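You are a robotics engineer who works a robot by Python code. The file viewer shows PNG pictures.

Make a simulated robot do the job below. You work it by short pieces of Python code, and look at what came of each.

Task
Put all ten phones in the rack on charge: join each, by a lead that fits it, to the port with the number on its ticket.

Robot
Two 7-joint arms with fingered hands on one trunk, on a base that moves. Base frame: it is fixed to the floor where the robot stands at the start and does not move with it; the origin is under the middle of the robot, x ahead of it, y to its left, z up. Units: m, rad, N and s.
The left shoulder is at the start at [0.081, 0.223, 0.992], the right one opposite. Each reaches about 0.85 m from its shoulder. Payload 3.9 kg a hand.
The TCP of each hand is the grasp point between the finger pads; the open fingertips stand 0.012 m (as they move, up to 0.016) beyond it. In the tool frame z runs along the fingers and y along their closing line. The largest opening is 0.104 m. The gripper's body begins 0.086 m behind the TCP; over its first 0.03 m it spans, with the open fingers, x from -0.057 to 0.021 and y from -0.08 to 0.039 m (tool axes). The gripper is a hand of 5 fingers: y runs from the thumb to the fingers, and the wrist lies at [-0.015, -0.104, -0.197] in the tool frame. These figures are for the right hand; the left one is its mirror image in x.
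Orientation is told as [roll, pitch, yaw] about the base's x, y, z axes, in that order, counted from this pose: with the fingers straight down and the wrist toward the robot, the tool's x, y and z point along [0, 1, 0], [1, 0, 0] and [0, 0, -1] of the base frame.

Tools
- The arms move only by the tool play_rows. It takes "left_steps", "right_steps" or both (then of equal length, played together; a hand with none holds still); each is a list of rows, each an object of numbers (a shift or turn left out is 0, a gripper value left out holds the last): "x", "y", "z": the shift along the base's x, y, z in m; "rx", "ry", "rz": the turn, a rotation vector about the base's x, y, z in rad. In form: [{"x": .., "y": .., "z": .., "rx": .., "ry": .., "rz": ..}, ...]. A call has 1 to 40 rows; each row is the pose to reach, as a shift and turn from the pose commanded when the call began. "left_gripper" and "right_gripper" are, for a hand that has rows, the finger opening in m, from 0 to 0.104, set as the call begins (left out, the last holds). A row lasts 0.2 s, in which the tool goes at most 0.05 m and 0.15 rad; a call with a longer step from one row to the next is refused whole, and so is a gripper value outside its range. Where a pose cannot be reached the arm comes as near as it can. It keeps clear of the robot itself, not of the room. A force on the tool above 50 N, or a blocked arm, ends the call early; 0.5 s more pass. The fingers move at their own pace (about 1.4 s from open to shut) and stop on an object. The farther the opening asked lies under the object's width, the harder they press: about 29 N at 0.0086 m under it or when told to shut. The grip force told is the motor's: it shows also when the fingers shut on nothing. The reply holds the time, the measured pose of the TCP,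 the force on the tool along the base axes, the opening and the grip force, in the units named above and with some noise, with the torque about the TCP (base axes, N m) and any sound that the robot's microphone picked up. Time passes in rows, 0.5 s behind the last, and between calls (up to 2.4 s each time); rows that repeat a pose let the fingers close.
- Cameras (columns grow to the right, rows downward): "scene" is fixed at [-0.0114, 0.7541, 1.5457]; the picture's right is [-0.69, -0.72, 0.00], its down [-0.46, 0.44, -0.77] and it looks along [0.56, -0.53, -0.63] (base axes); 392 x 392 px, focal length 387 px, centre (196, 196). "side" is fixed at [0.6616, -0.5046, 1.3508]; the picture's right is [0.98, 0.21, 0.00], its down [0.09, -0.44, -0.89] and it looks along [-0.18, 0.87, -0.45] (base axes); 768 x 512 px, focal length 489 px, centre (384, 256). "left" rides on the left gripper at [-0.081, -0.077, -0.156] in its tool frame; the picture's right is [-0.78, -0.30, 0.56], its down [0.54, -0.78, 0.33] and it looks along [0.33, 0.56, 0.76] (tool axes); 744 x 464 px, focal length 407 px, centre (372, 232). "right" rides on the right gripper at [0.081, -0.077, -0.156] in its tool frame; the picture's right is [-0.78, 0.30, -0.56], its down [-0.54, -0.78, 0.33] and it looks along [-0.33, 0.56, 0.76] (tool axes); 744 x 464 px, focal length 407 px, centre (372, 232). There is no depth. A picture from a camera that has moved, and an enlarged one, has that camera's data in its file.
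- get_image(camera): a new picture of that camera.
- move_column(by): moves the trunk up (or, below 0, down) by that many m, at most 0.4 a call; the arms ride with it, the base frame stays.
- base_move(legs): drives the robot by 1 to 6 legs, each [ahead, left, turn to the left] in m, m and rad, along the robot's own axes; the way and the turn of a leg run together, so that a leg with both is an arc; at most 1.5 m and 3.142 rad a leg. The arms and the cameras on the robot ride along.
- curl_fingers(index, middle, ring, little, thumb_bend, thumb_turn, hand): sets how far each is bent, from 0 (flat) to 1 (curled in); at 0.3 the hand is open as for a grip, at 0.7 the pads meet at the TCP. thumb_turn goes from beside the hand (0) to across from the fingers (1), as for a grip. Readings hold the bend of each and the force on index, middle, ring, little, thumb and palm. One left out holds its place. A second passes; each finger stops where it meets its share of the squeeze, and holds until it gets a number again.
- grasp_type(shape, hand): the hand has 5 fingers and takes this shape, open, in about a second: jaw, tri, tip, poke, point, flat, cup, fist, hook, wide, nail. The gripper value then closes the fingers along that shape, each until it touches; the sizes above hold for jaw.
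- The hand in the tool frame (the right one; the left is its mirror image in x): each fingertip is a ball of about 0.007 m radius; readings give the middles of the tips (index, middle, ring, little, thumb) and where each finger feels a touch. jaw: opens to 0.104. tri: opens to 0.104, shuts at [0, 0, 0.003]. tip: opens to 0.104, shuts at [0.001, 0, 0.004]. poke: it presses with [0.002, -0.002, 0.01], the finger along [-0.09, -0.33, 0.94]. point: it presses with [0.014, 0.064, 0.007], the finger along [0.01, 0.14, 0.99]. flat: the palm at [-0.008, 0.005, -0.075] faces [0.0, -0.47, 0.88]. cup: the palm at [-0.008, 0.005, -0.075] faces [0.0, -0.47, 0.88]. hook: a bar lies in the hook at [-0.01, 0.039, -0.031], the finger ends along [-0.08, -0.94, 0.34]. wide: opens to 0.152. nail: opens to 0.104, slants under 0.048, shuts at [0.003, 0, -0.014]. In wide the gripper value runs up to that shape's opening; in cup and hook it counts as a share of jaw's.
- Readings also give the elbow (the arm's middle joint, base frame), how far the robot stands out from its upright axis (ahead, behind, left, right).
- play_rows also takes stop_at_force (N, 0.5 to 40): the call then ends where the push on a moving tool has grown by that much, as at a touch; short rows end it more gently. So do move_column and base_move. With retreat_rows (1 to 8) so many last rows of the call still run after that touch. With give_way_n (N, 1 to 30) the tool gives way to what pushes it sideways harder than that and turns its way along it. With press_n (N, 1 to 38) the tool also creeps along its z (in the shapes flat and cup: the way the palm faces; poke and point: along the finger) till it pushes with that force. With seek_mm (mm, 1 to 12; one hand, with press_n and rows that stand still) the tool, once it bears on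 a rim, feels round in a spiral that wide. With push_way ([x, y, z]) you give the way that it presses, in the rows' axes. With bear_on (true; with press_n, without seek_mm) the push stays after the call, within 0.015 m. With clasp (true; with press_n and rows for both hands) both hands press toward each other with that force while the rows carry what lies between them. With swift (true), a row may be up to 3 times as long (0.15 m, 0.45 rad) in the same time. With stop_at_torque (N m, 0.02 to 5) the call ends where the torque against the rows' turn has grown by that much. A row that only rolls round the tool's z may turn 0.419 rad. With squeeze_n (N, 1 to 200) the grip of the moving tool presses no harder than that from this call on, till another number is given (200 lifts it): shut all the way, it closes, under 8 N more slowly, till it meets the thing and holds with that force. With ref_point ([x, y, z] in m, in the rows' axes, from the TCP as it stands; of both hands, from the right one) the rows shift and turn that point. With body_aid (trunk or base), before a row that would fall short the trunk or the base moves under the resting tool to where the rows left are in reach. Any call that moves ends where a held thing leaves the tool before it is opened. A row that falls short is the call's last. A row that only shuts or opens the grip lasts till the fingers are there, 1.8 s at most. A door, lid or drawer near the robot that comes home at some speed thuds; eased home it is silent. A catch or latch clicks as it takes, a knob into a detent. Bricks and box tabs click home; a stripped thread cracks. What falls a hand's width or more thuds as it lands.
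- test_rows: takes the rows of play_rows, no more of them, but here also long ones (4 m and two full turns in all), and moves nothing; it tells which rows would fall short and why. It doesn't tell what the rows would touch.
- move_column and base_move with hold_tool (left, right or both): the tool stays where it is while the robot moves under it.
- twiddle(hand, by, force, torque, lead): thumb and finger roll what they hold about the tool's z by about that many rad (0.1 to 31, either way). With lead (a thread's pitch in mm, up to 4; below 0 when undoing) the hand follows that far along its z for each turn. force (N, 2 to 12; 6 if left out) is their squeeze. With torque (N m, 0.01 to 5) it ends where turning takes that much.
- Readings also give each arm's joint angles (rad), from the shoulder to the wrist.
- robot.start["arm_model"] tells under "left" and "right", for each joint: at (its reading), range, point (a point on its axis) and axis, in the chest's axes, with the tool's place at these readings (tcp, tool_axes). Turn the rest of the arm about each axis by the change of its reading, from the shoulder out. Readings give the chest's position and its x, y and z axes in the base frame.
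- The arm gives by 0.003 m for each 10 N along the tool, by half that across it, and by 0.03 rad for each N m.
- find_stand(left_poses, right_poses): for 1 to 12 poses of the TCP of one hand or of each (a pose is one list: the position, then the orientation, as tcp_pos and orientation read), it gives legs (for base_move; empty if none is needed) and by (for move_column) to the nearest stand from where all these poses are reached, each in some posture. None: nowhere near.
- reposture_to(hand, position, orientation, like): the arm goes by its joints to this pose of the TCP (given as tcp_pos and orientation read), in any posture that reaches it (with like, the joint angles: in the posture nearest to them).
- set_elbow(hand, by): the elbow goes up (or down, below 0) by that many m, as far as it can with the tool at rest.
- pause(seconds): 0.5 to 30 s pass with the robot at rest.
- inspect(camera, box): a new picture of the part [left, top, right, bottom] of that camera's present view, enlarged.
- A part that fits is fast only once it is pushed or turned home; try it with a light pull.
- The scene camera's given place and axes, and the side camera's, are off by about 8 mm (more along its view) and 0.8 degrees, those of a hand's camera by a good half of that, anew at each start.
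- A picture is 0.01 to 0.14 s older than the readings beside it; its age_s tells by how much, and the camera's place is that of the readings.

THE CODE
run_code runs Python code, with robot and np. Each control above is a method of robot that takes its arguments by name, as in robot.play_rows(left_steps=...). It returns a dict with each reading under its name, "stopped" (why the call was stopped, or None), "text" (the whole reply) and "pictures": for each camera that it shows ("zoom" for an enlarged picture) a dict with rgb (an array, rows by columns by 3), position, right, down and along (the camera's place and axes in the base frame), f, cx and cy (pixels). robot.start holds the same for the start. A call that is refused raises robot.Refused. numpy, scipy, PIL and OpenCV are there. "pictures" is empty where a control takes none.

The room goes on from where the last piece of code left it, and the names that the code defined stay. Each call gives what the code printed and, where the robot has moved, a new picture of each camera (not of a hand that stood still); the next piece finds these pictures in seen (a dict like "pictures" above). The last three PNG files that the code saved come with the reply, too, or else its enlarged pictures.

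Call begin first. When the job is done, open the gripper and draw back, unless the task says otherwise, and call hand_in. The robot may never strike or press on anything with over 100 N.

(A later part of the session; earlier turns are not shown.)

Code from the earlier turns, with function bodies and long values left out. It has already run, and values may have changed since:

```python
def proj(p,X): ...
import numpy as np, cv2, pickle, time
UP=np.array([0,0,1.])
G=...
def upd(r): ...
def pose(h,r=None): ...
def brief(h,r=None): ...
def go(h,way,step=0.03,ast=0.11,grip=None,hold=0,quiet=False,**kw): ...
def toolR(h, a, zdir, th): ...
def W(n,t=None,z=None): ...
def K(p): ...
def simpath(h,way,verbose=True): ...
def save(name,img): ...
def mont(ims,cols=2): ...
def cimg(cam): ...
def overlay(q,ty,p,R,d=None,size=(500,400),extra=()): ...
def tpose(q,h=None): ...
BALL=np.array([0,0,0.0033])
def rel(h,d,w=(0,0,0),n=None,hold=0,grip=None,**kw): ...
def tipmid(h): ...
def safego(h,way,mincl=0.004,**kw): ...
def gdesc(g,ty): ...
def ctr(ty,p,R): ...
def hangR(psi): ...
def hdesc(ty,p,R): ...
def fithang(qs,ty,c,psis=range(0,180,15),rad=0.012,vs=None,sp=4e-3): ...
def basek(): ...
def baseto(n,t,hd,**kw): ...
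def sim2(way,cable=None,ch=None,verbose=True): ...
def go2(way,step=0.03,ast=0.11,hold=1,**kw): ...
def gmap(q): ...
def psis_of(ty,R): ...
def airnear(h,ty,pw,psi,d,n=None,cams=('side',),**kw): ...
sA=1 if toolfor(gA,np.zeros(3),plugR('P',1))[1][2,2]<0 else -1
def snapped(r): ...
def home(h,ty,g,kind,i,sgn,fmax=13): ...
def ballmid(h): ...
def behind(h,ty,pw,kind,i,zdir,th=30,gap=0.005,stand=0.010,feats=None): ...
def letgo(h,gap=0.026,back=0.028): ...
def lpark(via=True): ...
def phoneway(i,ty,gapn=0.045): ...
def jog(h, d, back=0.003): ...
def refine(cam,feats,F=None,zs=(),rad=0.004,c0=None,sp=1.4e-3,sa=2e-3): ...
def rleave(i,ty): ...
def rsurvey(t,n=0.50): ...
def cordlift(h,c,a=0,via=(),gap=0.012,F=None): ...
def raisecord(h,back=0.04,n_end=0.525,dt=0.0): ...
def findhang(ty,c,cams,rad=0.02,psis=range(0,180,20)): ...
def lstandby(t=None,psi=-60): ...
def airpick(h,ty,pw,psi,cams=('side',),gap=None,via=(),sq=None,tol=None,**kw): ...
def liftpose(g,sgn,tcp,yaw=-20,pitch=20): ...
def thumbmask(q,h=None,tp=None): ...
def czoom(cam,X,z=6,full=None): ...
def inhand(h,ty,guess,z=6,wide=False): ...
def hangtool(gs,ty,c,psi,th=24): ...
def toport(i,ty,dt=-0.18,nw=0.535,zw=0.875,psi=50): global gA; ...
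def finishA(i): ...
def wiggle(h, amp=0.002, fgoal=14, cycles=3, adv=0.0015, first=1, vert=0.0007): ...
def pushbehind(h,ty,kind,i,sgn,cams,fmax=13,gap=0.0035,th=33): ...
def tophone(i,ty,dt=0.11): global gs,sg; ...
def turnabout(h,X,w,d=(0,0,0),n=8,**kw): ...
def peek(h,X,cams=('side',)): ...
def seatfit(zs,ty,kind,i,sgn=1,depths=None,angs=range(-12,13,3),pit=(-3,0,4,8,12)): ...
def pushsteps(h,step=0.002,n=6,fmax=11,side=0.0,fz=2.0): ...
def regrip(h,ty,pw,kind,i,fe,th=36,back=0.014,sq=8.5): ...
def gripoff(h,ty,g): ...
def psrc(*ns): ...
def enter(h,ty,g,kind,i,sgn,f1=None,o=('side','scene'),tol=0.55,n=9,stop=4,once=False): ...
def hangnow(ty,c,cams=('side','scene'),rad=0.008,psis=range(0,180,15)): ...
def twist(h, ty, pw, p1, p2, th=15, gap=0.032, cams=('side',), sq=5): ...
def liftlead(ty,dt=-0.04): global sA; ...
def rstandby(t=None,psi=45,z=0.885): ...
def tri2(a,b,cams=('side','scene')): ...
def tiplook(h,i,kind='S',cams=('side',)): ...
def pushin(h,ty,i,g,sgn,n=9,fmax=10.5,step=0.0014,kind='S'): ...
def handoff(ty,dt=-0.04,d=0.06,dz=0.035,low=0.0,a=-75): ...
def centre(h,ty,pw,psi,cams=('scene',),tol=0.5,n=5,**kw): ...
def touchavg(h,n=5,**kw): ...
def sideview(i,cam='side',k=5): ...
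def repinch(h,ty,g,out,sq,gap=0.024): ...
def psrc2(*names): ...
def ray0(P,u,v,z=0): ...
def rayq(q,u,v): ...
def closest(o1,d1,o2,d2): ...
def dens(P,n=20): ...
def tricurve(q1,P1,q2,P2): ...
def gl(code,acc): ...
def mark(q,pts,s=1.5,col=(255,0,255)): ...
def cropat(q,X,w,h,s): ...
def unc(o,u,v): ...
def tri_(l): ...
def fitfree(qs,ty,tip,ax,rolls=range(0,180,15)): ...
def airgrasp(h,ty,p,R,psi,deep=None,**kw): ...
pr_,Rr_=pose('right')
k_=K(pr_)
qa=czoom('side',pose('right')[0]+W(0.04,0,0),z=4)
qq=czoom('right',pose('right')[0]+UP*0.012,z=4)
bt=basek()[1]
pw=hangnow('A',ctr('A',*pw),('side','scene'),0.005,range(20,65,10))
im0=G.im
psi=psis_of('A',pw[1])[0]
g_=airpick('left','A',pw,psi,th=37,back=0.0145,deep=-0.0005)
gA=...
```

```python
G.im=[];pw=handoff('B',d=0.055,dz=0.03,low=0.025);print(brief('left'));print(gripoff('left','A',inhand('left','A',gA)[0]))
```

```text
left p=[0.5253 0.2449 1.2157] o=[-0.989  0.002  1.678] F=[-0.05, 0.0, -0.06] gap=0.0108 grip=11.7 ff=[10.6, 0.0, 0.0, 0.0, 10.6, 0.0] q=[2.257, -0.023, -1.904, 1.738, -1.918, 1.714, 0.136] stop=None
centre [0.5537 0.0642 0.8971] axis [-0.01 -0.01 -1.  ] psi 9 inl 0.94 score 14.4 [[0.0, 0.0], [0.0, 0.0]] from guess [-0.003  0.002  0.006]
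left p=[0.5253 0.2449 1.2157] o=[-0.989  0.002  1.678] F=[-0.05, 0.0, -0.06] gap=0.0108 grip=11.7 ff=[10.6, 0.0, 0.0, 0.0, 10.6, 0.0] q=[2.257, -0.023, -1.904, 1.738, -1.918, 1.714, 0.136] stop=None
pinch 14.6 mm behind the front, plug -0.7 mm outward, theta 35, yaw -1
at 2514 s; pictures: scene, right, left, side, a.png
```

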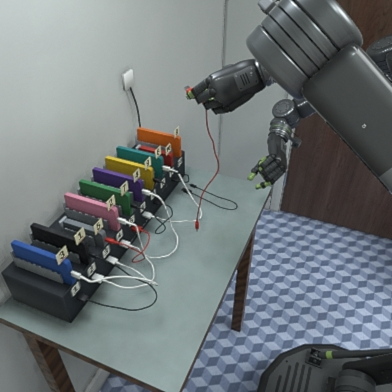

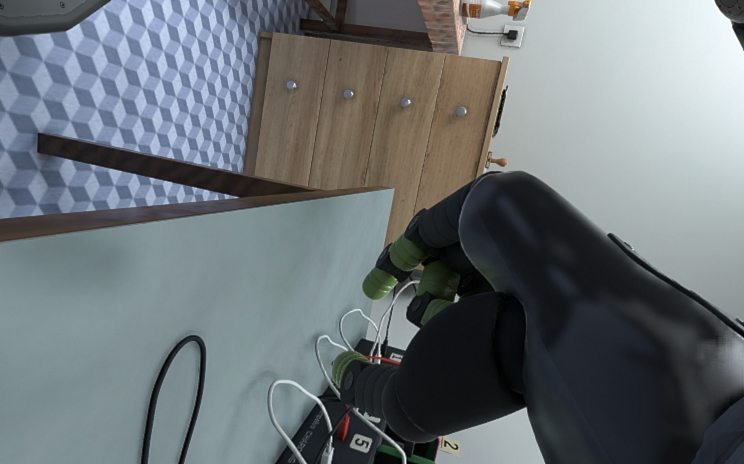

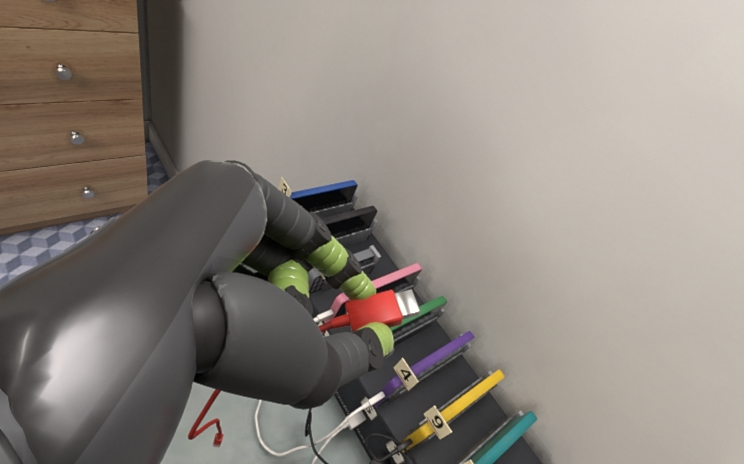

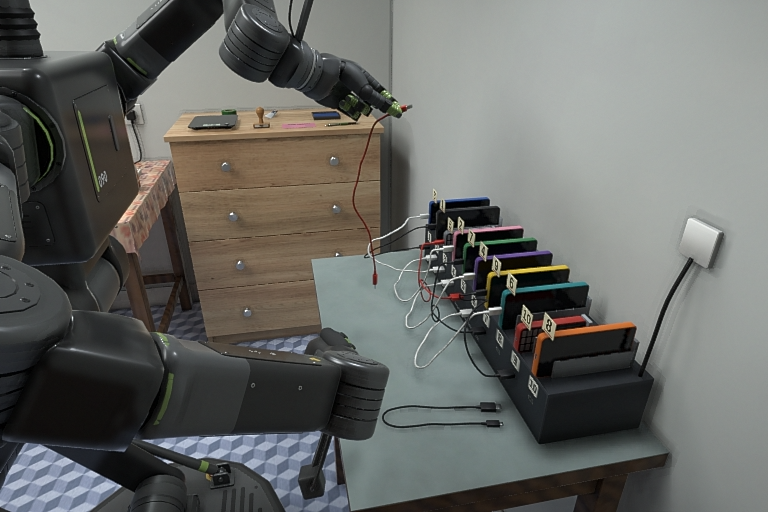

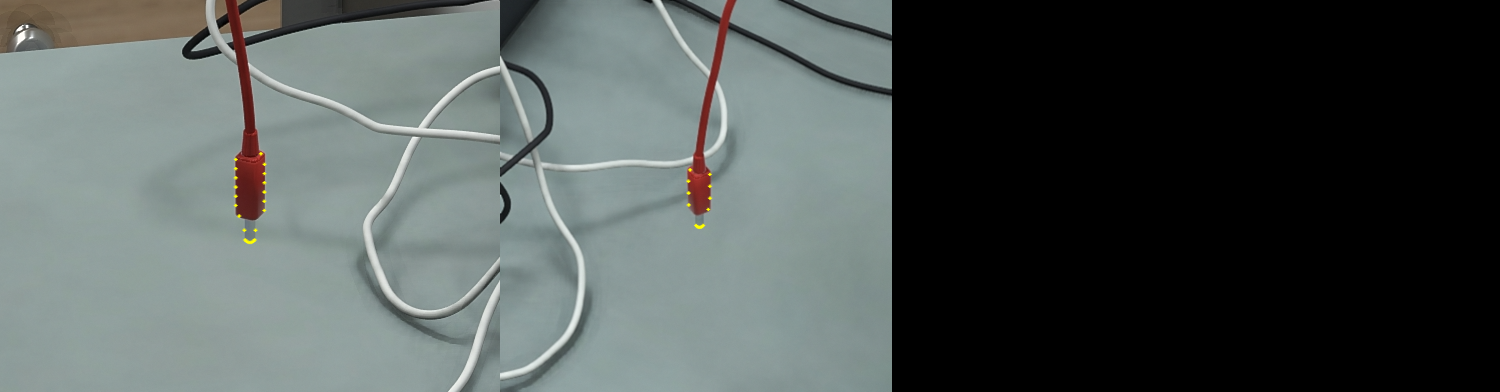

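```python
c_=ctr('B',*pw);qa=czoom('side',c_,z=6);qb=czoom('scene',c_,z=6);ql=czoom('left',c_,z=6)
A1,o1=cropat(qa,c_,125,125,4);A2,o2=cropat(qb,c_,100,100,5);A3,o3=cropat(ql,c_,200,200,2.5)
save('b.png',np.hstack([A1,A2,A3]))
out=[]
for ps in range(0,90,10):
    p_,R_,inf=fithang([qa,qb,ql],'B',c_,psis=[ps],rad=0.004);print(ps,hdesc('B',p_,R_),'%.2f %.2f'%(inf['inl'],inf['score']));out.append((inf['score'],p_,R_,inf))
s_,p_,R_,inf=max(out,key=lambda o:o[0]);save('a.png',mont([cv2.resize(overlay(q,'B',p_,R_,size=(200,200)),(500,500),interpolation=cv2.INTER_CUBIC) for q in inf['qs']],3))
import dis;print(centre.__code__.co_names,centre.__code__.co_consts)
```

```text
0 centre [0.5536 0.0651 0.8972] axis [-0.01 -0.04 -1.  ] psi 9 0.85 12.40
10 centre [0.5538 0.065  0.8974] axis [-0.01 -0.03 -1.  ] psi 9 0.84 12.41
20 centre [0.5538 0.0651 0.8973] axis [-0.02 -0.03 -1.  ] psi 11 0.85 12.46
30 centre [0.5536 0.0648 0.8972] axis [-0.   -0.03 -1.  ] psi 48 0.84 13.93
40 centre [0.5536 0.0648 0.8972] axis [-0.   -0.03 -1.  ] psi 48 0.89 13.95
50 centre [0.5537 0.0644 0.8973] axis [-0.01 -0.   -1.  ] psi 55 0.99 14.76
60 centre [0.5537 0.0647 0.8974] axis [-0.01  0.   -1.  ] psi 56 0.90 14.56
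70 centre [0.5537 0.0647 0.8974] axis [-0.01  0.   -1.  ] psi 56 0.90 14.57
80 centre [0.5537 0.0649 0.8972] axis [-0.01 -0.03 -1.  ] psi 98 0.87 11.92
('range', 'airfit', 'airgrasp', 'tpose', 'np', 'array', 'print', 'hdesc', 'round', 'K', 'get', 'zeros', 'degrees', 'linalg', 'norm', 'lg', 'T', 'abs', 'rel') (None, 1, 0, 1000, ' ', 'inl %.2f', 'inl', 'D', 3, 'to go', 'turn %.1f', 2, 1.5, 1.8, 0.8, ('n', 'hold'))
at 2514 s; pictures: b.png, a.png
```

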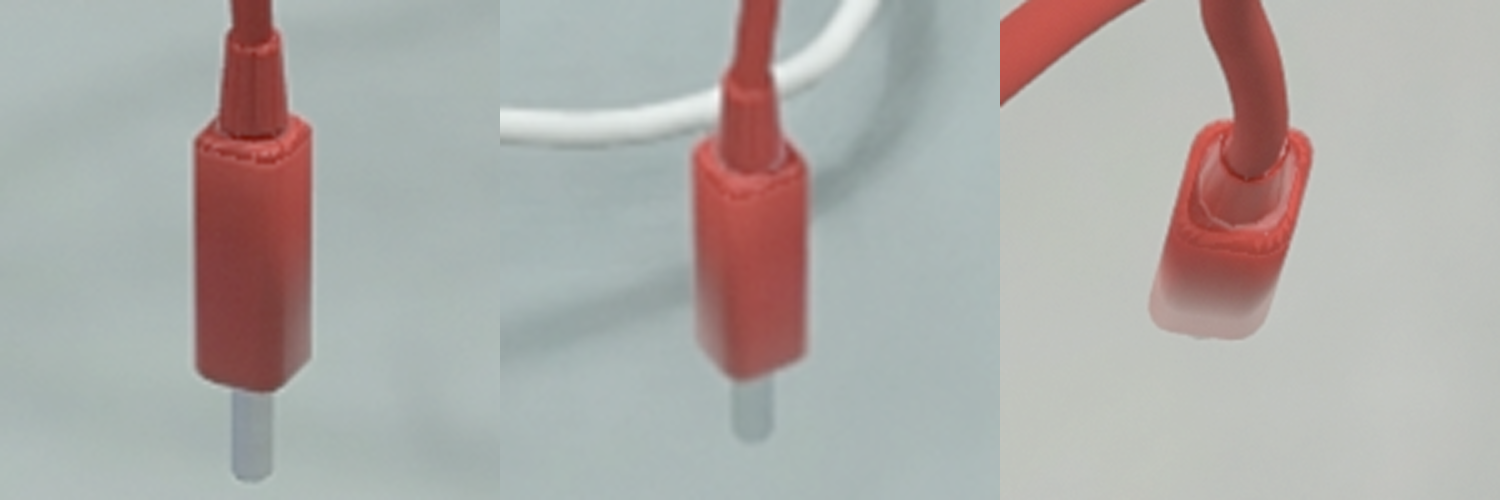

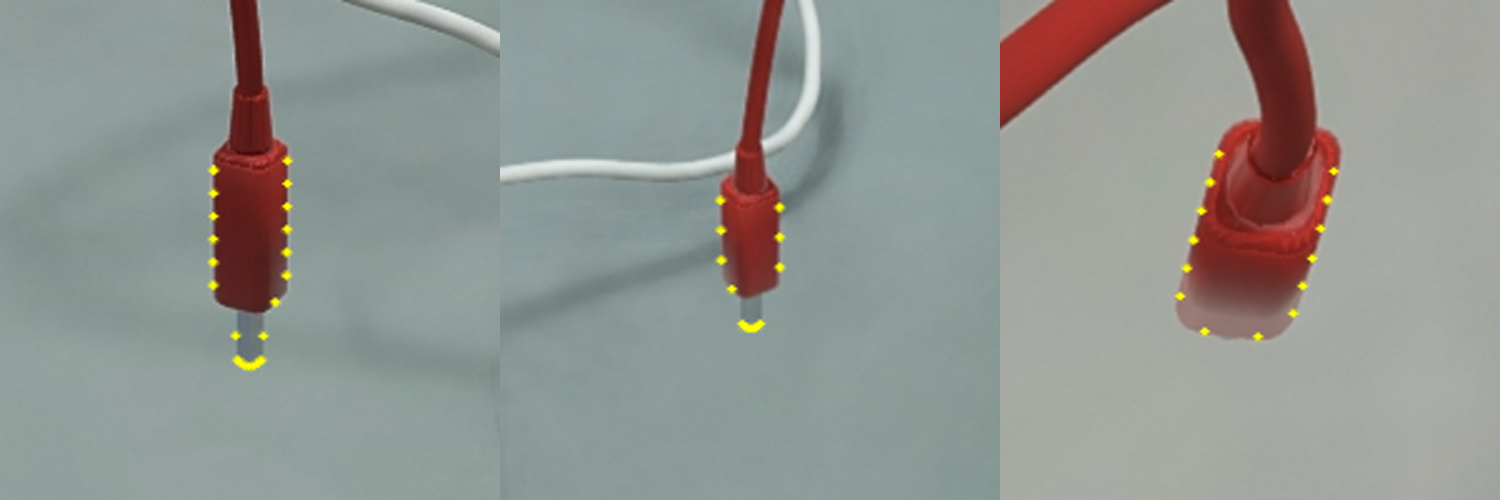

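```python
pw=(p_,R_);psi=60;kw=dict(th=29,back=0.014,deep=-0.0005)
pg,Rg,u=airgrasp('right','B',*pw,psi,**kw)
r=safego('right',[(pg-u*0.10+UP*0.01,Rg),(pg-u*0.04,Rg)],hold=1,grip=0.026)
G.im=[];G.c1=np.zeros(6)
pw=airnear('right','B',pw,psi,0.012,cams=('scene',),**kw)
pw=airnear('right','B',pw,psi,0.0,cams=('scene',),**kw)
rel('right',[0,0,0],n=1,hold=3,grip=0.018)
res=centre('right','B',pw,psi,**kw);print(type(res));save('a.png',mont(G.im,3))
```

```text
centre [0.556  0.0658 0.8979] axis [-0.01 -0.01 -1.  ] psi 55 inl 0.99 score 12.6 moved 2.8 D [-0.3  0.3 -0.5] to go (in,y,down) [43.2 -0.7 -0.6] turn 0.6
  centre [0.5558 0.0666 0.8989] axis [-0.   -0.01 -1.  ] psi 55 inl 0.93 score 13.9 moved 1.3 D [-0.3  0.2 -0.3] to go (in,y,down) [12.6  1.5 -0.2] turn 0.3
  centre [0.5546 0.0664 0.8979] axis [-0.02 -0.02 -1.  ] psi 52 inl 0.91 D [-0.   0.1 -0.2] to go [0.5 0.2 1.2] turn 1.1
<class 'tuple'>
at 2521 s; pictures: scene, right, side, a.png
```

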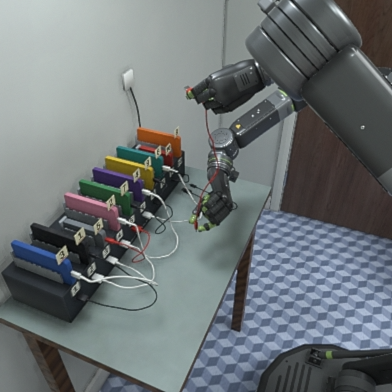

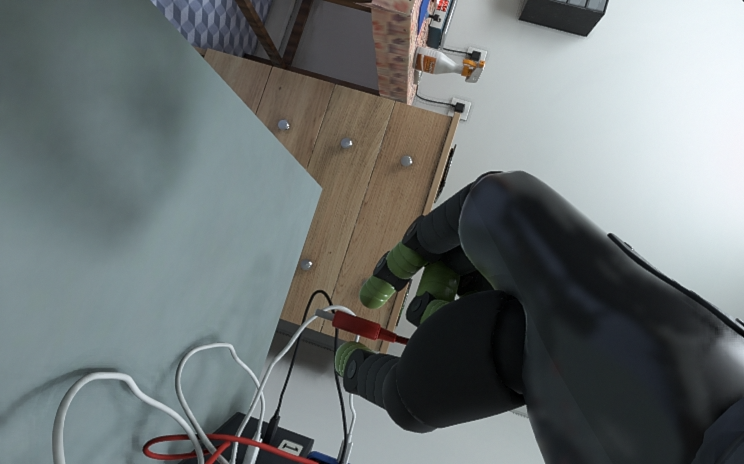

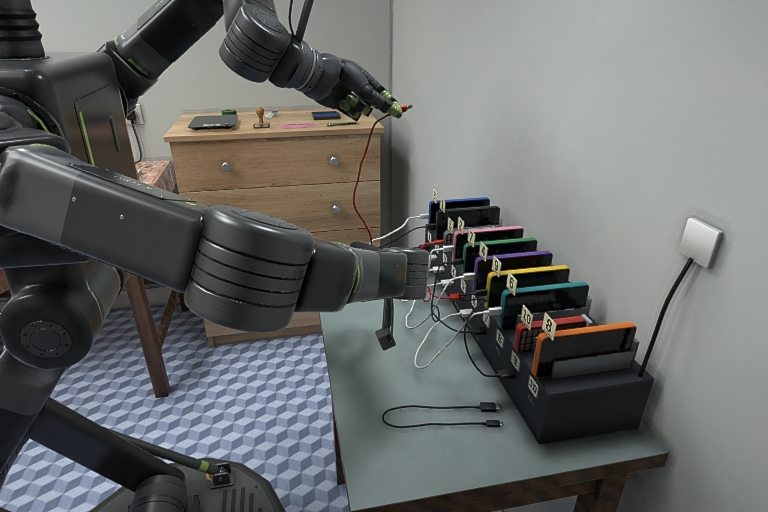

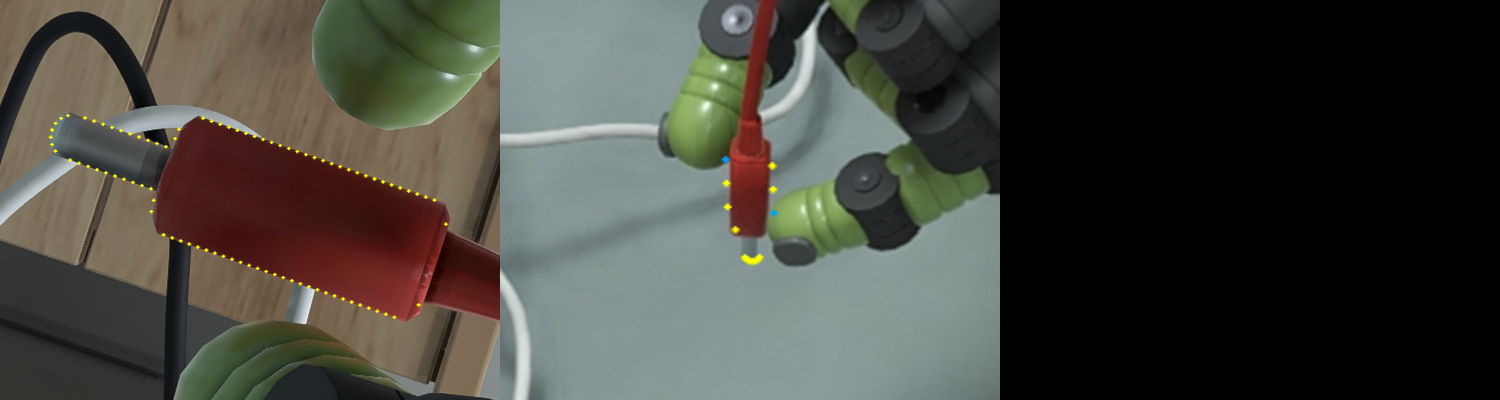

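```python
pw=res if len(res)==2 and np.shape(res[1])==(3,3) else res[0]
pt,Rt=tpose(cimg('right'));g_=(Rt.T@(pw[0]-pt),Rt.T@pw[1]);ims=[]
r=rel('right',[0,0,0],n=1,hold=9,grip=0.0,squeeze_n=3);print(r['right_finger_gap'],r['right_finger forces'][::4],r.get('right_touch'))
g_=(g_[0]+[0,tipmid('right')[1]-ctr('B',*g_)[1],0],g_[1])
for sq in (3,4.5,6):
    r=rel('right',[0,0,0],n=1,hold=2,squeeze_n=sq);print(sq,r['right_finger_gap'],r['right_finger forces'][::4],r['right_fingertips'][::4],r.get('right_touch'))
    if r['right_finger forces'][0]<1:break
    g_,zq,pw,inf=inhand('right','B',g_);print(gripoff('right','B',g_),gdesc(g_,'B'),round(inf['inl'],2));ims.append(overlay(zq,'B',*pw,size=(500,400)))
gs=g_;save('a.png',mont(ims,3))
```

```text
0.0 [0.8, 0.9] [[0.0006, 0.0079, -0.0117], None, None, None, [0.0024, -0.003, -0.0152]]
3 0.0 [0.8, 1.0] [[0.0006, 0.0065, 0.0051], [0.0002, -0.0058, 0.0034]] [[0.0008, 0.0083, -0.0113], None, None, None, [0.0016, -0.0029, -0.0147]]
Traceback (most recent call last):
  File "code354", line 9, in <module>
    gs=g_;save('a.png',mont(ims,3))
                       ~~~~^^^^^^^
  File "code8", line 10, in mont
    ims=[i['rgb'] if isinstance(i,dict) else i for i in ims];H=max(i.shape[0] for i in ims);Wd=max(i.shape[1] for i in ims)
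                                                               ~~~^^^^^^^^^^^^^^^^^^^^^^^^^
ValueError: max() iterable argument is empty
at 2527 s; pictures: scene, right, side
```

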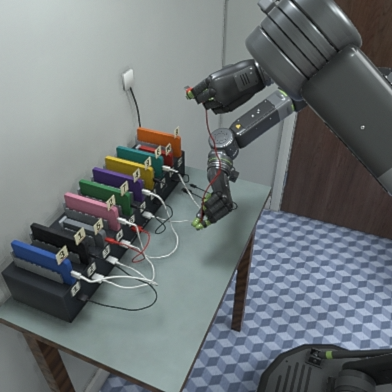

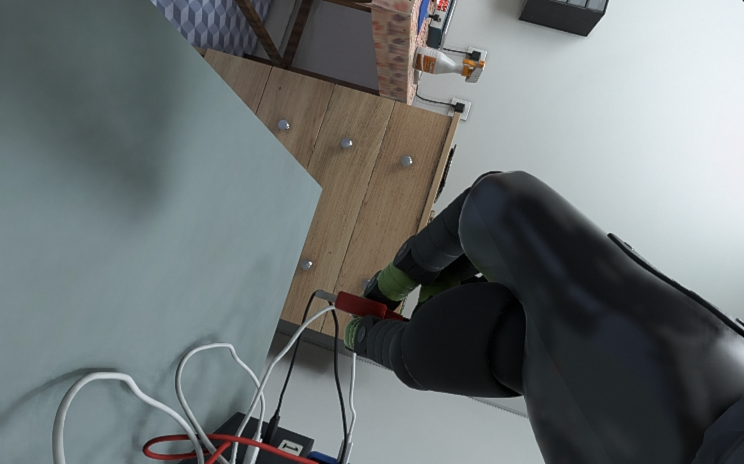

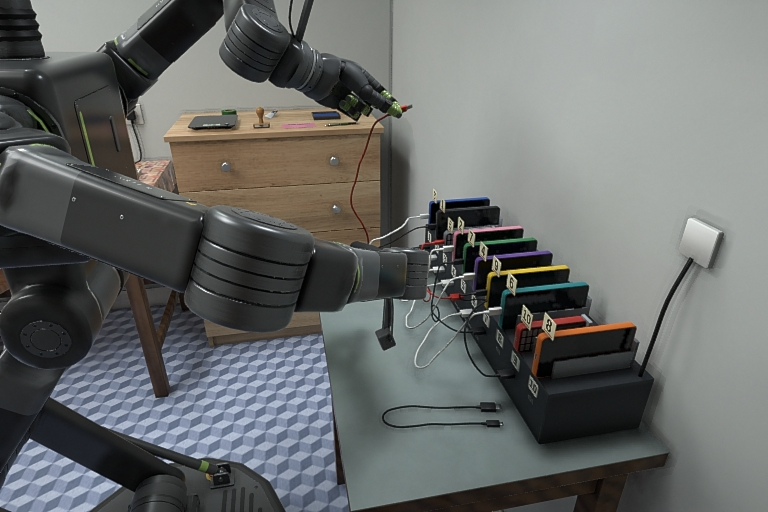

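```python
rel('right',[0,0,0],n=1,hold=5,grip=0.026);rel('right',-u*0.03,n=5,hold=1);upd(robot.pause(seconds=3))
c_=W(0.5545,0.066,0.898);qa=czoom('left',c_,z=6);qb=czoom('scene',c_,z=6);qq=czoom('right',c_,z=6)
out=[]
for ps in range(0,90,15):
    p_,R_,inf=fithang([qq,qb],'B',c_,psis=[ps],rad=0.008);print(ps,hdesc('B',p_,R_),'%.2f %.2f'%(inf['inl'],inf['score']));out.append((inf['score'],p_,R_,inf))
s_,p_,R_,inf=max(out,key=lambda o:o[0]);pw=(p_,R_);c_=ctr('B',*pw)
A1,o1=cropat(qq,c_,400,400,1.25);A2,o2=cropat(qb,c_,100,100,5);A3,o3=cropat(qa,c_,200,200,2.5)
save('b.png',np.hstack([A1,A2,A3]));print(BALL)
```

```text
0 centre [0.5551 0.0641 0.8964] axis [ 0.03  0.03 -1.  ] psi 178 0.90 12.64
15 centre [0.5549 0.0646 0.8969] axis [ 0.03  0.02 -1.  ] psi 179 0.88 12.89
30 centre [0.5551 0.0641 0.8967] axis [ 0.01  0.09 -1.  ] psi 44 0.75 10.45
45 centre [0.5549 0.0647 0.8968] axis [ 0.02  0.03 -1.  ] psi 68 0.89 13.05
60 centre [0.5549 0.0647 0.8968] axis [ 0.02  0.03 -1.  ] psi 68 0.87 13.05
75 centre [0.5549 0.0644 0.8967] axis [ 0.02  0.01 -1.  ] psi 75 0.82 12.55
[0.     0.     0.0033]
at 2534 s; pictures: scene, right, side, b.png
```

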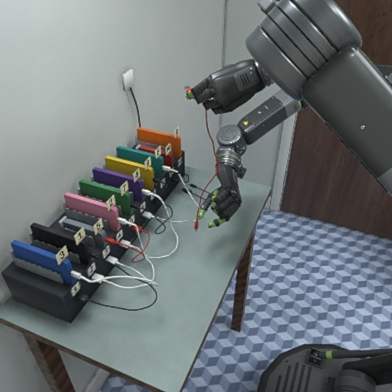

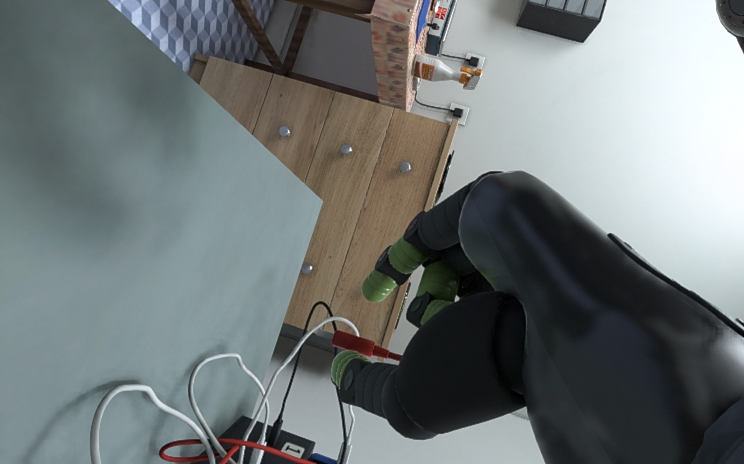

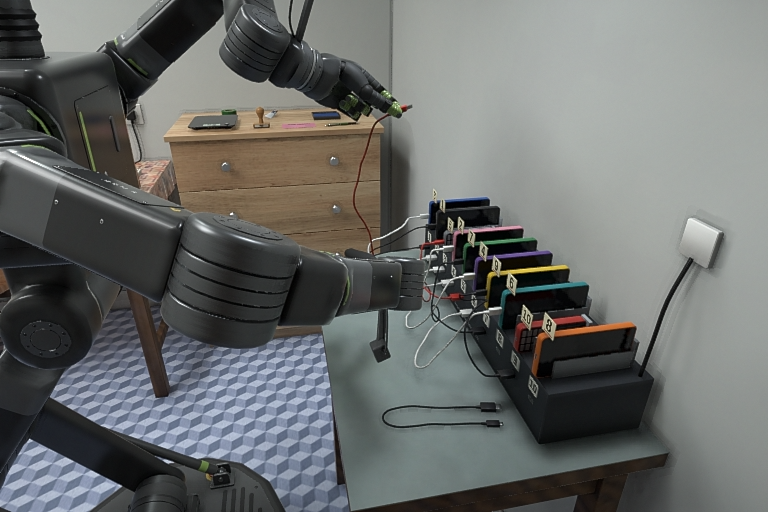

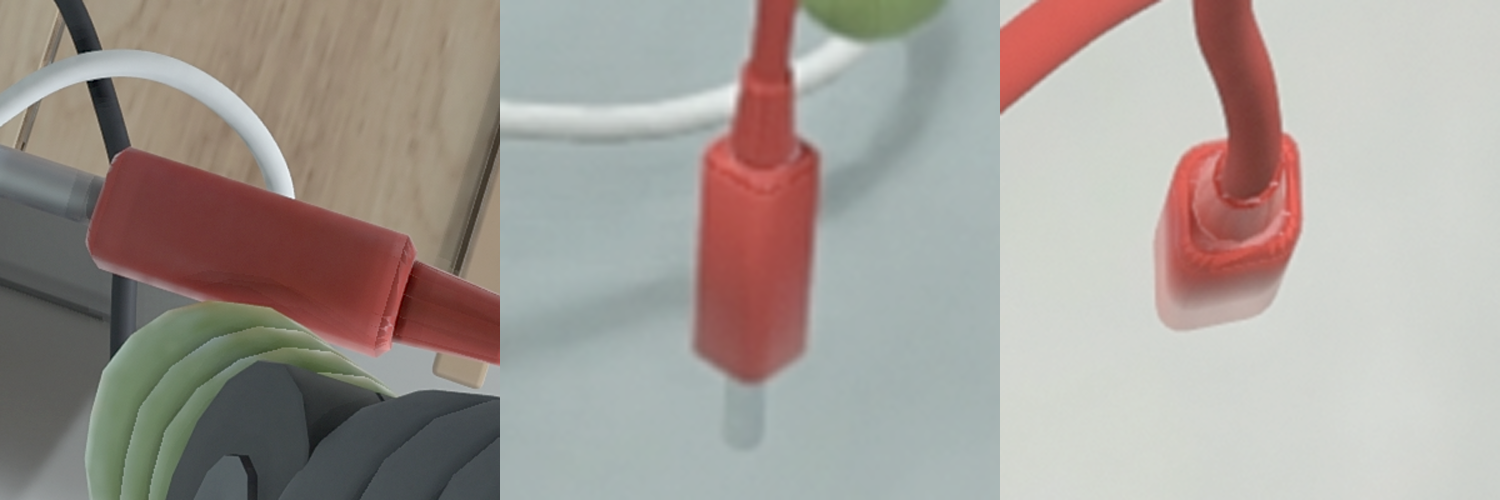

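```python
def onz(q,uv,z):
    o_,d_=rayq(q,*uv);return o_+d_*(z-o_[2])/d_[2]
a_=onz(qa,unc(o3,180,330),0.886);b_=onz(qa,unc(o3,255,316),0.886);d_=K(b_-a_);print(np.degrees(np.arctan2(d_[1],d_[0]))%90)
a_=onz(qa,unc(o3,200,146),0.908);b_=onz(qa,unc(o3,280,133),0.908);d_=K(b_-a_);print(np.degrees(np.arctan2(d_[1],d_[0]))%90)
for ps in (70,78,85):
    pg,Rg,u=airgrasp('right','B',*pw,ps,**kw);print(ps,end=' ');simpath('right',[(pg-u*0.04,Rg),(pg,Rg)])
```

```text
70.19369198086609
69.48059119598575
70 sim maxerr 0.000 minmarg 0.82 clear 0.095 other 0.187 [ 1.08  0.5  -1.36  1.19 -0.74  1.19  0.22]
78 sim maxerr 0.000 minmarg 0.62 clear 0.069 other 0.182 [ 1.12  0.41 -1.36  1.03 -0.74  1.38  0.13]
85 sim maxerr 0.000 minmarg 0.45 clear 0.047 other 0.169 [ 1.16  0.32 -1.4   0.86 -0.72  1.54  0.04]
at 2534 s; pictures: none, as the robot has not moved
```

```python
psi=70;kw=dict(th=29,back=0.014,deep=-0.001);G.im=[]
pw=airnear('right','B',pw,psi,0.012,cams=('scene',),**kw)
pw=airnear('right','B',pw,psi,0.0,cams=('scene',),**kw)
rel('right',[0,0,0],n=1,hold=3,grip=0.014)
res=centre('right','B',pw,psi,**kw);pw=res if len(res)==2 and np.shape(res[1])==(3,3) else res[0]
def topcheck():
    c_=ctr('B',*pw);qa=czoom('left',c_,z=6);pt,Rt=tpose(cimg('right'));f=np.array(G.r['right_fingertips'])[[0,4]];print(f)
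    im=mark(qa,[pt+Rt@f[0],pt+Rt@f[1],pw[0]-pw[1][:,0]*0.014],2);u_,v_=proj(qa,np.array([c_]))[0]*2;return im[max(0,int(v_)-300):int(v_)+300,max(0,int(u_)-400):int(u_)+400]
save('b.png',topcheck());save('a.png',mont(G.im,3))
```

```text
centre [0.5552 0.0654 0.8969] axis [ 0.02  0.02 -1.  ] psi 68 inl 0.85 score 13.0 moved 0.7 D [-0.4 -0.  -0.2] to go (in,y,down) [25.7 -5.3  2. ] turn 10.3
  centre [0.5548 0.0653 0.8968] axis [ 0.03  0.03 -1.  ] psi 71 inl 0.89 score 14.1 moved 0.3 D [-0.   0.1 -0.2] to go (in,y,down) [14.1  0.7  0.1] turn 1.1
  centre [0.5559 0.0646 0.8964] axis [ 0.03  0.01 -1.  ] psi 71 inl 0.87 D [-0.9  0.  -0.5] to go [-1.5 -0.5 -0.4] turn 0.9
  centre [0.5549 0.065  0.8965] axis [ 0.03  0.01 -1.  ] psi 71 inl 0.90 D [-0.   0.1 -0.2] to go [ 0.9  0.6 -0.1] turn 1.1
  centre [0.5553 0.0661 0.8976] axis [ 0.03  0.01 -1.  ] psi 71 inl 0.90 D [-0.6 -0.1 -0.2] to go [-0.6 -0.3  0.8] turn 1.2
  centre [0.555  0.0658 0.8966] axis [ 0.03  0.   -1.  ] psi 71 inl 0.90 D [-0.2 -0.1  0. ] to go [-0.7 -0.5 -0.6] turn 1.5
  centre [0.555  0.0655 0.8969] axis [ 0.03 -0.   -1.  ] psi 71 inl 0.90 D [-0.1  0.2 -0.3] to go [0.5 0.1 0.3] turn 1.9
[[ 0.0009  0.0151  0.0038]
 [ 0.0002 -0.0157  0.0028]]
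at 2542 s; pictures: scene, right, side, b.png, a.png
```

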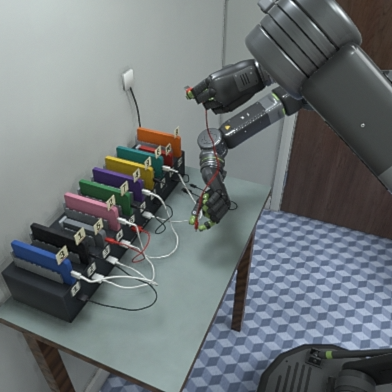

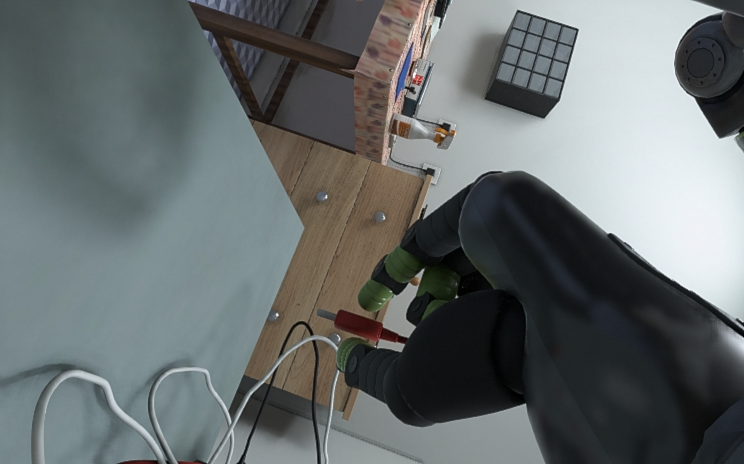

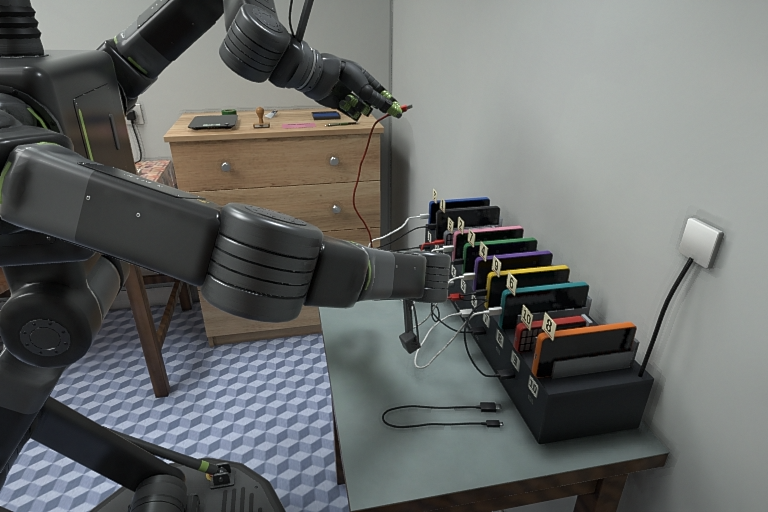

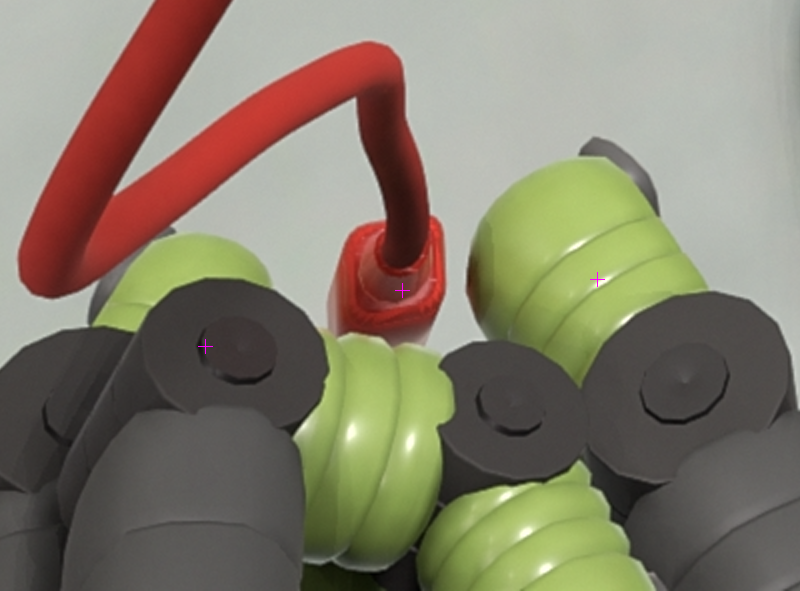

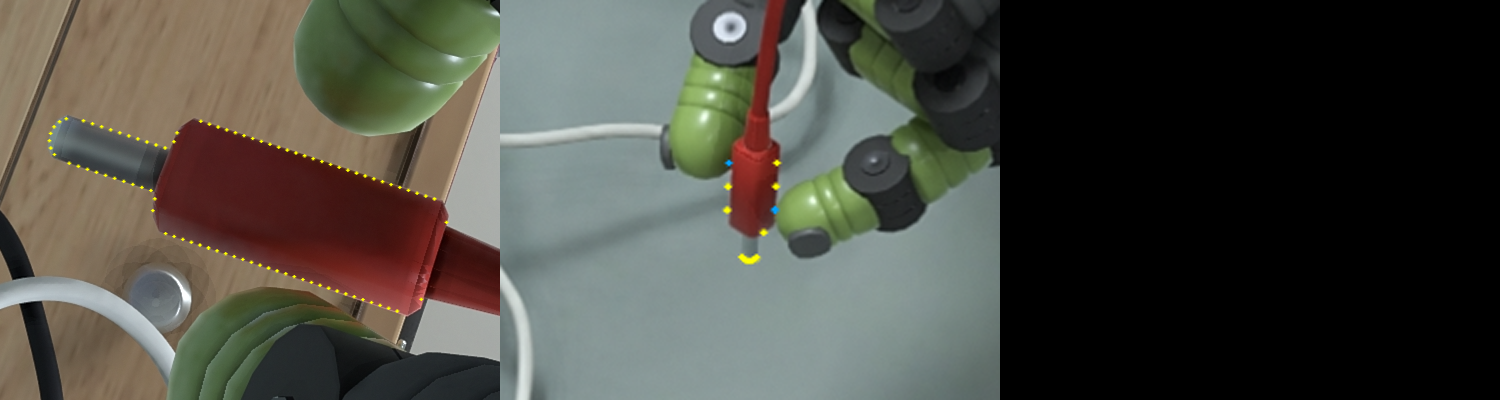

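```python
pg,Rg,u=airgrasp('right','B',*pw,psi,**kw)
rel('right',-u*0.0005,n=2,hold=1)
pt,Rt=tpose(cimg('right'));g_=(Rt.T@(pw[0]-pt),Rt.T@pw[1]);ims=[]
r=rel('right',[0,0,0],n=1,hold=9,grip=0.0,squeeze_n=3);print(r['right_finger_gap'],r['right_finger forces'][::4],r.get('right_touch'))
g_=(g_[0]+[0,tipmid('right')[1]-ctr('B',*g_)[1],0],g_[1])
for sq in (3,4.5):
    r=rel('right',[0,0,0],n=1,hold=2,squeeze_n=sq);print(sq,r['right_finger_gap'],r['right_finger forces'][::4],r['right_fingertips'][::4],r.get('right_touch'))
    if r['right_finger forces'][0]<1.2:break
    g_,zq,pw,inf=inhand('right','B',g_);print(gripoff('right','B',g_),gdesc(g_,'B'),round(inf['inl'],2));ims.append(overlay(zq,'B',*pw,size=(500,400)))
gs=g_;save('b.png',topcheck())
if ims:save('a.png',mont(ims,3))
```

```text
0.0003 [4.7, 4.6] [[-0.0001, 0.0042, 0.0049], None, None, None, [0.0, -0.0039, 0.0041]]
3 0.0003 [4.8, 4.7] [[0.0012, 0.0095, 0.0051], [-0.0003, -0.0095, 0.0037]] [[0.001, 0.004, 0.0046], None, None, None, [-0.0004, -0.004, 0.0048]]
pinch 15.0 mm behind the front, plug 0.9 mm outward, theta 34, yaw -2 c(tool) [2.8 1.  6.5] axis [ 0.83  -0.034  0.557] y [-0.557 -0.003  0.831] 0.96
4.5 0.0003 [6.0, 6.0] [[0.0012, 0.0095, 0.0051], [0.0012, -0.0096, 0.0036]] [[0.0006, 0.0041, 0.0053], None, None, None, [0.0014, -0.0034, 0.0043]]
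pinch 15.1 mm behind the front, plug 0.8 mm outward, theta 34, yaw -2 c(tool) [3.  0.9 6.5] axis [ 0.83  -0.027  0.558] y [-0.558 -0.028  0.829] 0.96
[[ 0.0012  0.0095  0.0051]
 [ 0.0012 -0.0096  0.0036]]
at 2547 s; pictures: scene, right, side, b.png, a.png
```

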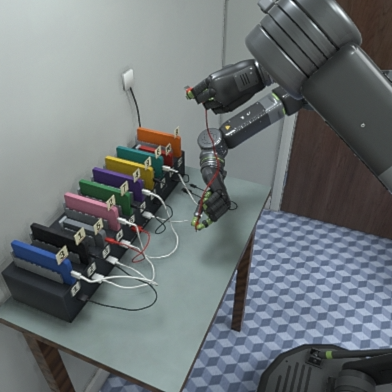

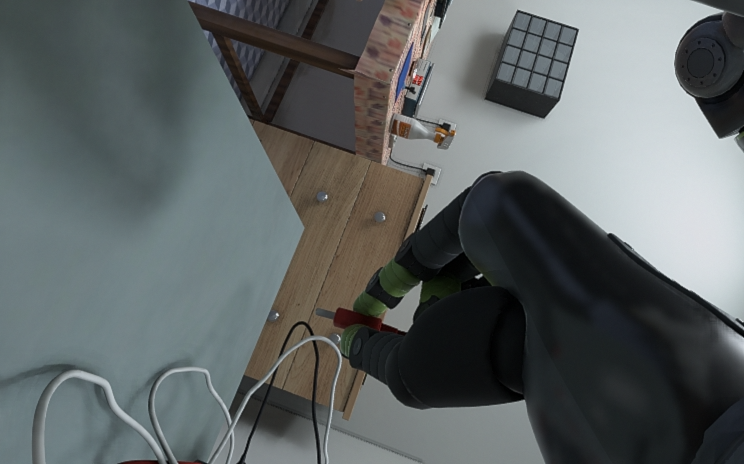

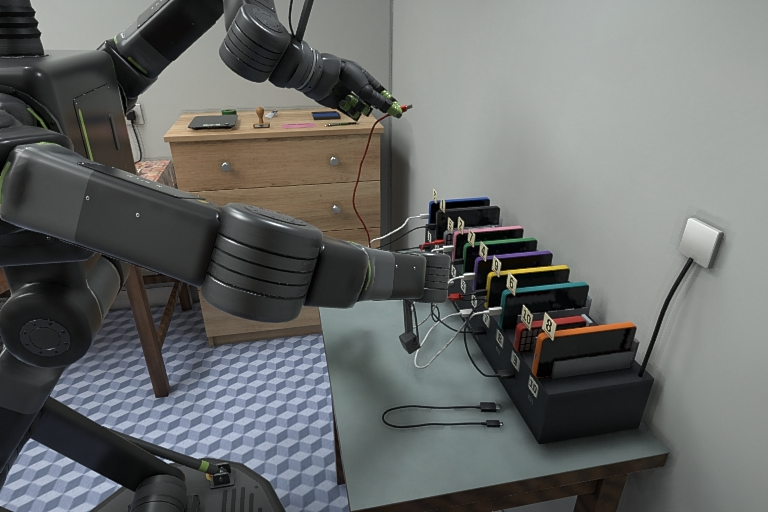

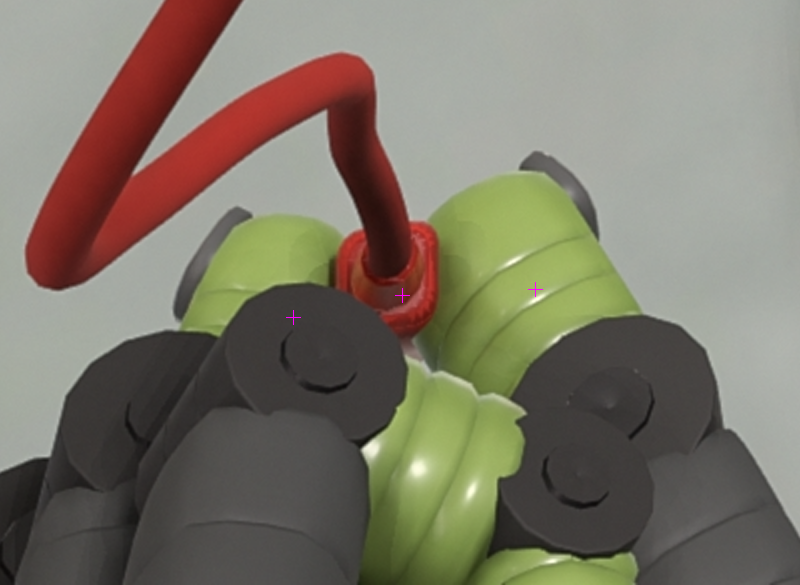

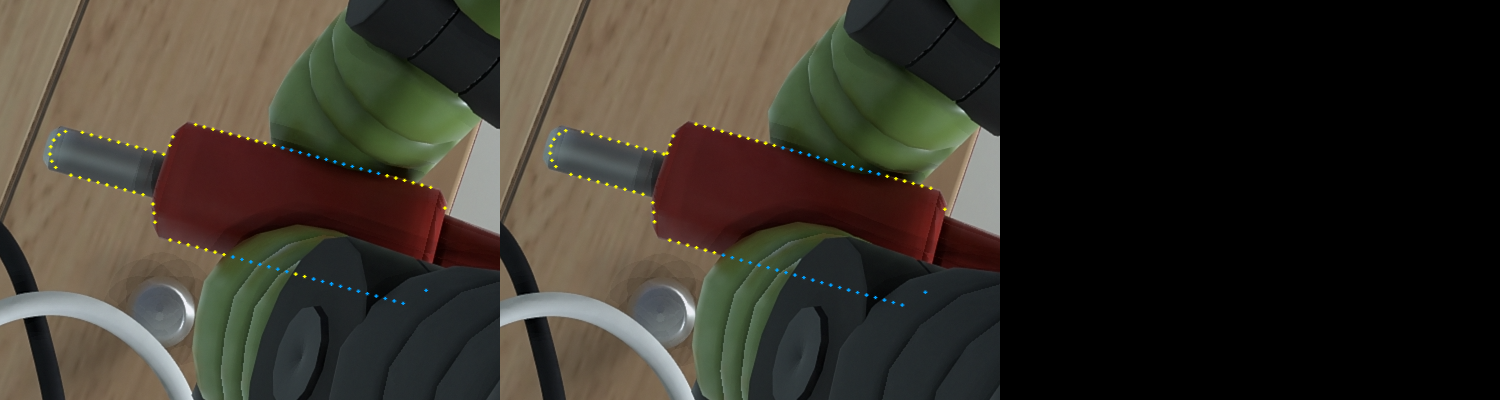

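```python
bt=basek()[1];rel('right',[0,0,0],n=1,squeeze_n=5)
way=[(liftpose(gA,sA,W(0.57,bt,1.16)),hangtool(gs,'B',W(0.535,bt-0.03,0.89),50,th=29))]
o=sim2(way,(gA,gs,'A','B'));r=go2(way,step=0.015,ast=0.06)
baseto(0.075,-0.345,0);print(brief('left'));print(brief('right'))
ok=toport(10,'B');print(ok)
g_,zq,pw,inf=inhand('right','B',gs);print(gripoff('right','B',g_),inf['inl'])
```

```text
{'eL': 0.0, 'mL': 0.336, 'cL': 0.236, 'eR': 0.0, 'mR': 0.899, 'cR': 0.103, 'pair': 0.187, 'cab': 0.278, 'cab_end': 0.247, 'pair_end': 0.187} [ 2.23  0.04 -2.03  1.93 -1.97  1.66  0.31] [ 0.98  0.77 -1.37  1.61 -0.82  0.72  0.46]
base [ 0.074 -0.334 -0.084] None []
left p=[ 0.6557 -0.0826  1.1581] o=[-0.981  0.014  1.675] F=[-0.2, 0.0, 0.3] gap=0.0114 grip=11.8 ff=[11.0, 0.0, 0.0, 0.0, 11.0, 0.0] q=[2.189, 0.054, -1.991, 1.918, -2.0, 1.7, 0.284] stop=None
right p=[ 0.6357 -0.1302  0.8976] o=[-1.068 -0.002  2.849] F=[0.2, 0.6, -0.1] gap=0.0003 grip=4.6 ff=[7.1, 0.0, 0.0, 0.0, 7.1, 0.1] q=[1.325, 0.756, -1.873, 1.607, -0.255, 0.59, 0.065] stop=None
{'eL': 0.0, 'mL': 0.338, 'cL': 0.005, 'eR': 0.0, 'mR': 0.867, 'cR': 0.121, 'pair': 0.038, 'cab': 0.257, 'cab_end': 0.257, 'pair_end': 0.065} [ 1.33 -0.06 -2.05  0.75 -2.27  1.41 -0.16] [ 0.71  0.77 -1.04  1.54 -0.89  0.9   0.33]
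left p=[0.7124 0.0567 0.8357] o=[-0.637 -0.014  2.024] F=[-0.7, 0.1, 0.3] gap=0.0114 grip=12.1 ff=[11.1, 0.0, 0.0, 0.1, 11.0, 0.0] q=[1.396, 0.016, -2.105, 1.056, -2.243, 1.52, 0.01] stop=None
right p=[ 0.6521 -0.1684  0.8807] o=[-1.15   0.001  2.846] F=[-0.1, 0.0, -0.4] gap=0.0003 grip=5.0 ff=[7.1, 0.1, 0.1, 0.0, 7.0, 0.0] q=[1.197, 0.84, -1.778, 1.555, -0.225, 0.698, -0.11] stop=None
True
pinch 15.1 mm behind the front, plug 0.4 mm outward, theta 26, yaw -5 0.9333333333333333
at 2556 s; pictures: scene, right, left, side, 5294_zoom.png, 5296_zoom.png
```

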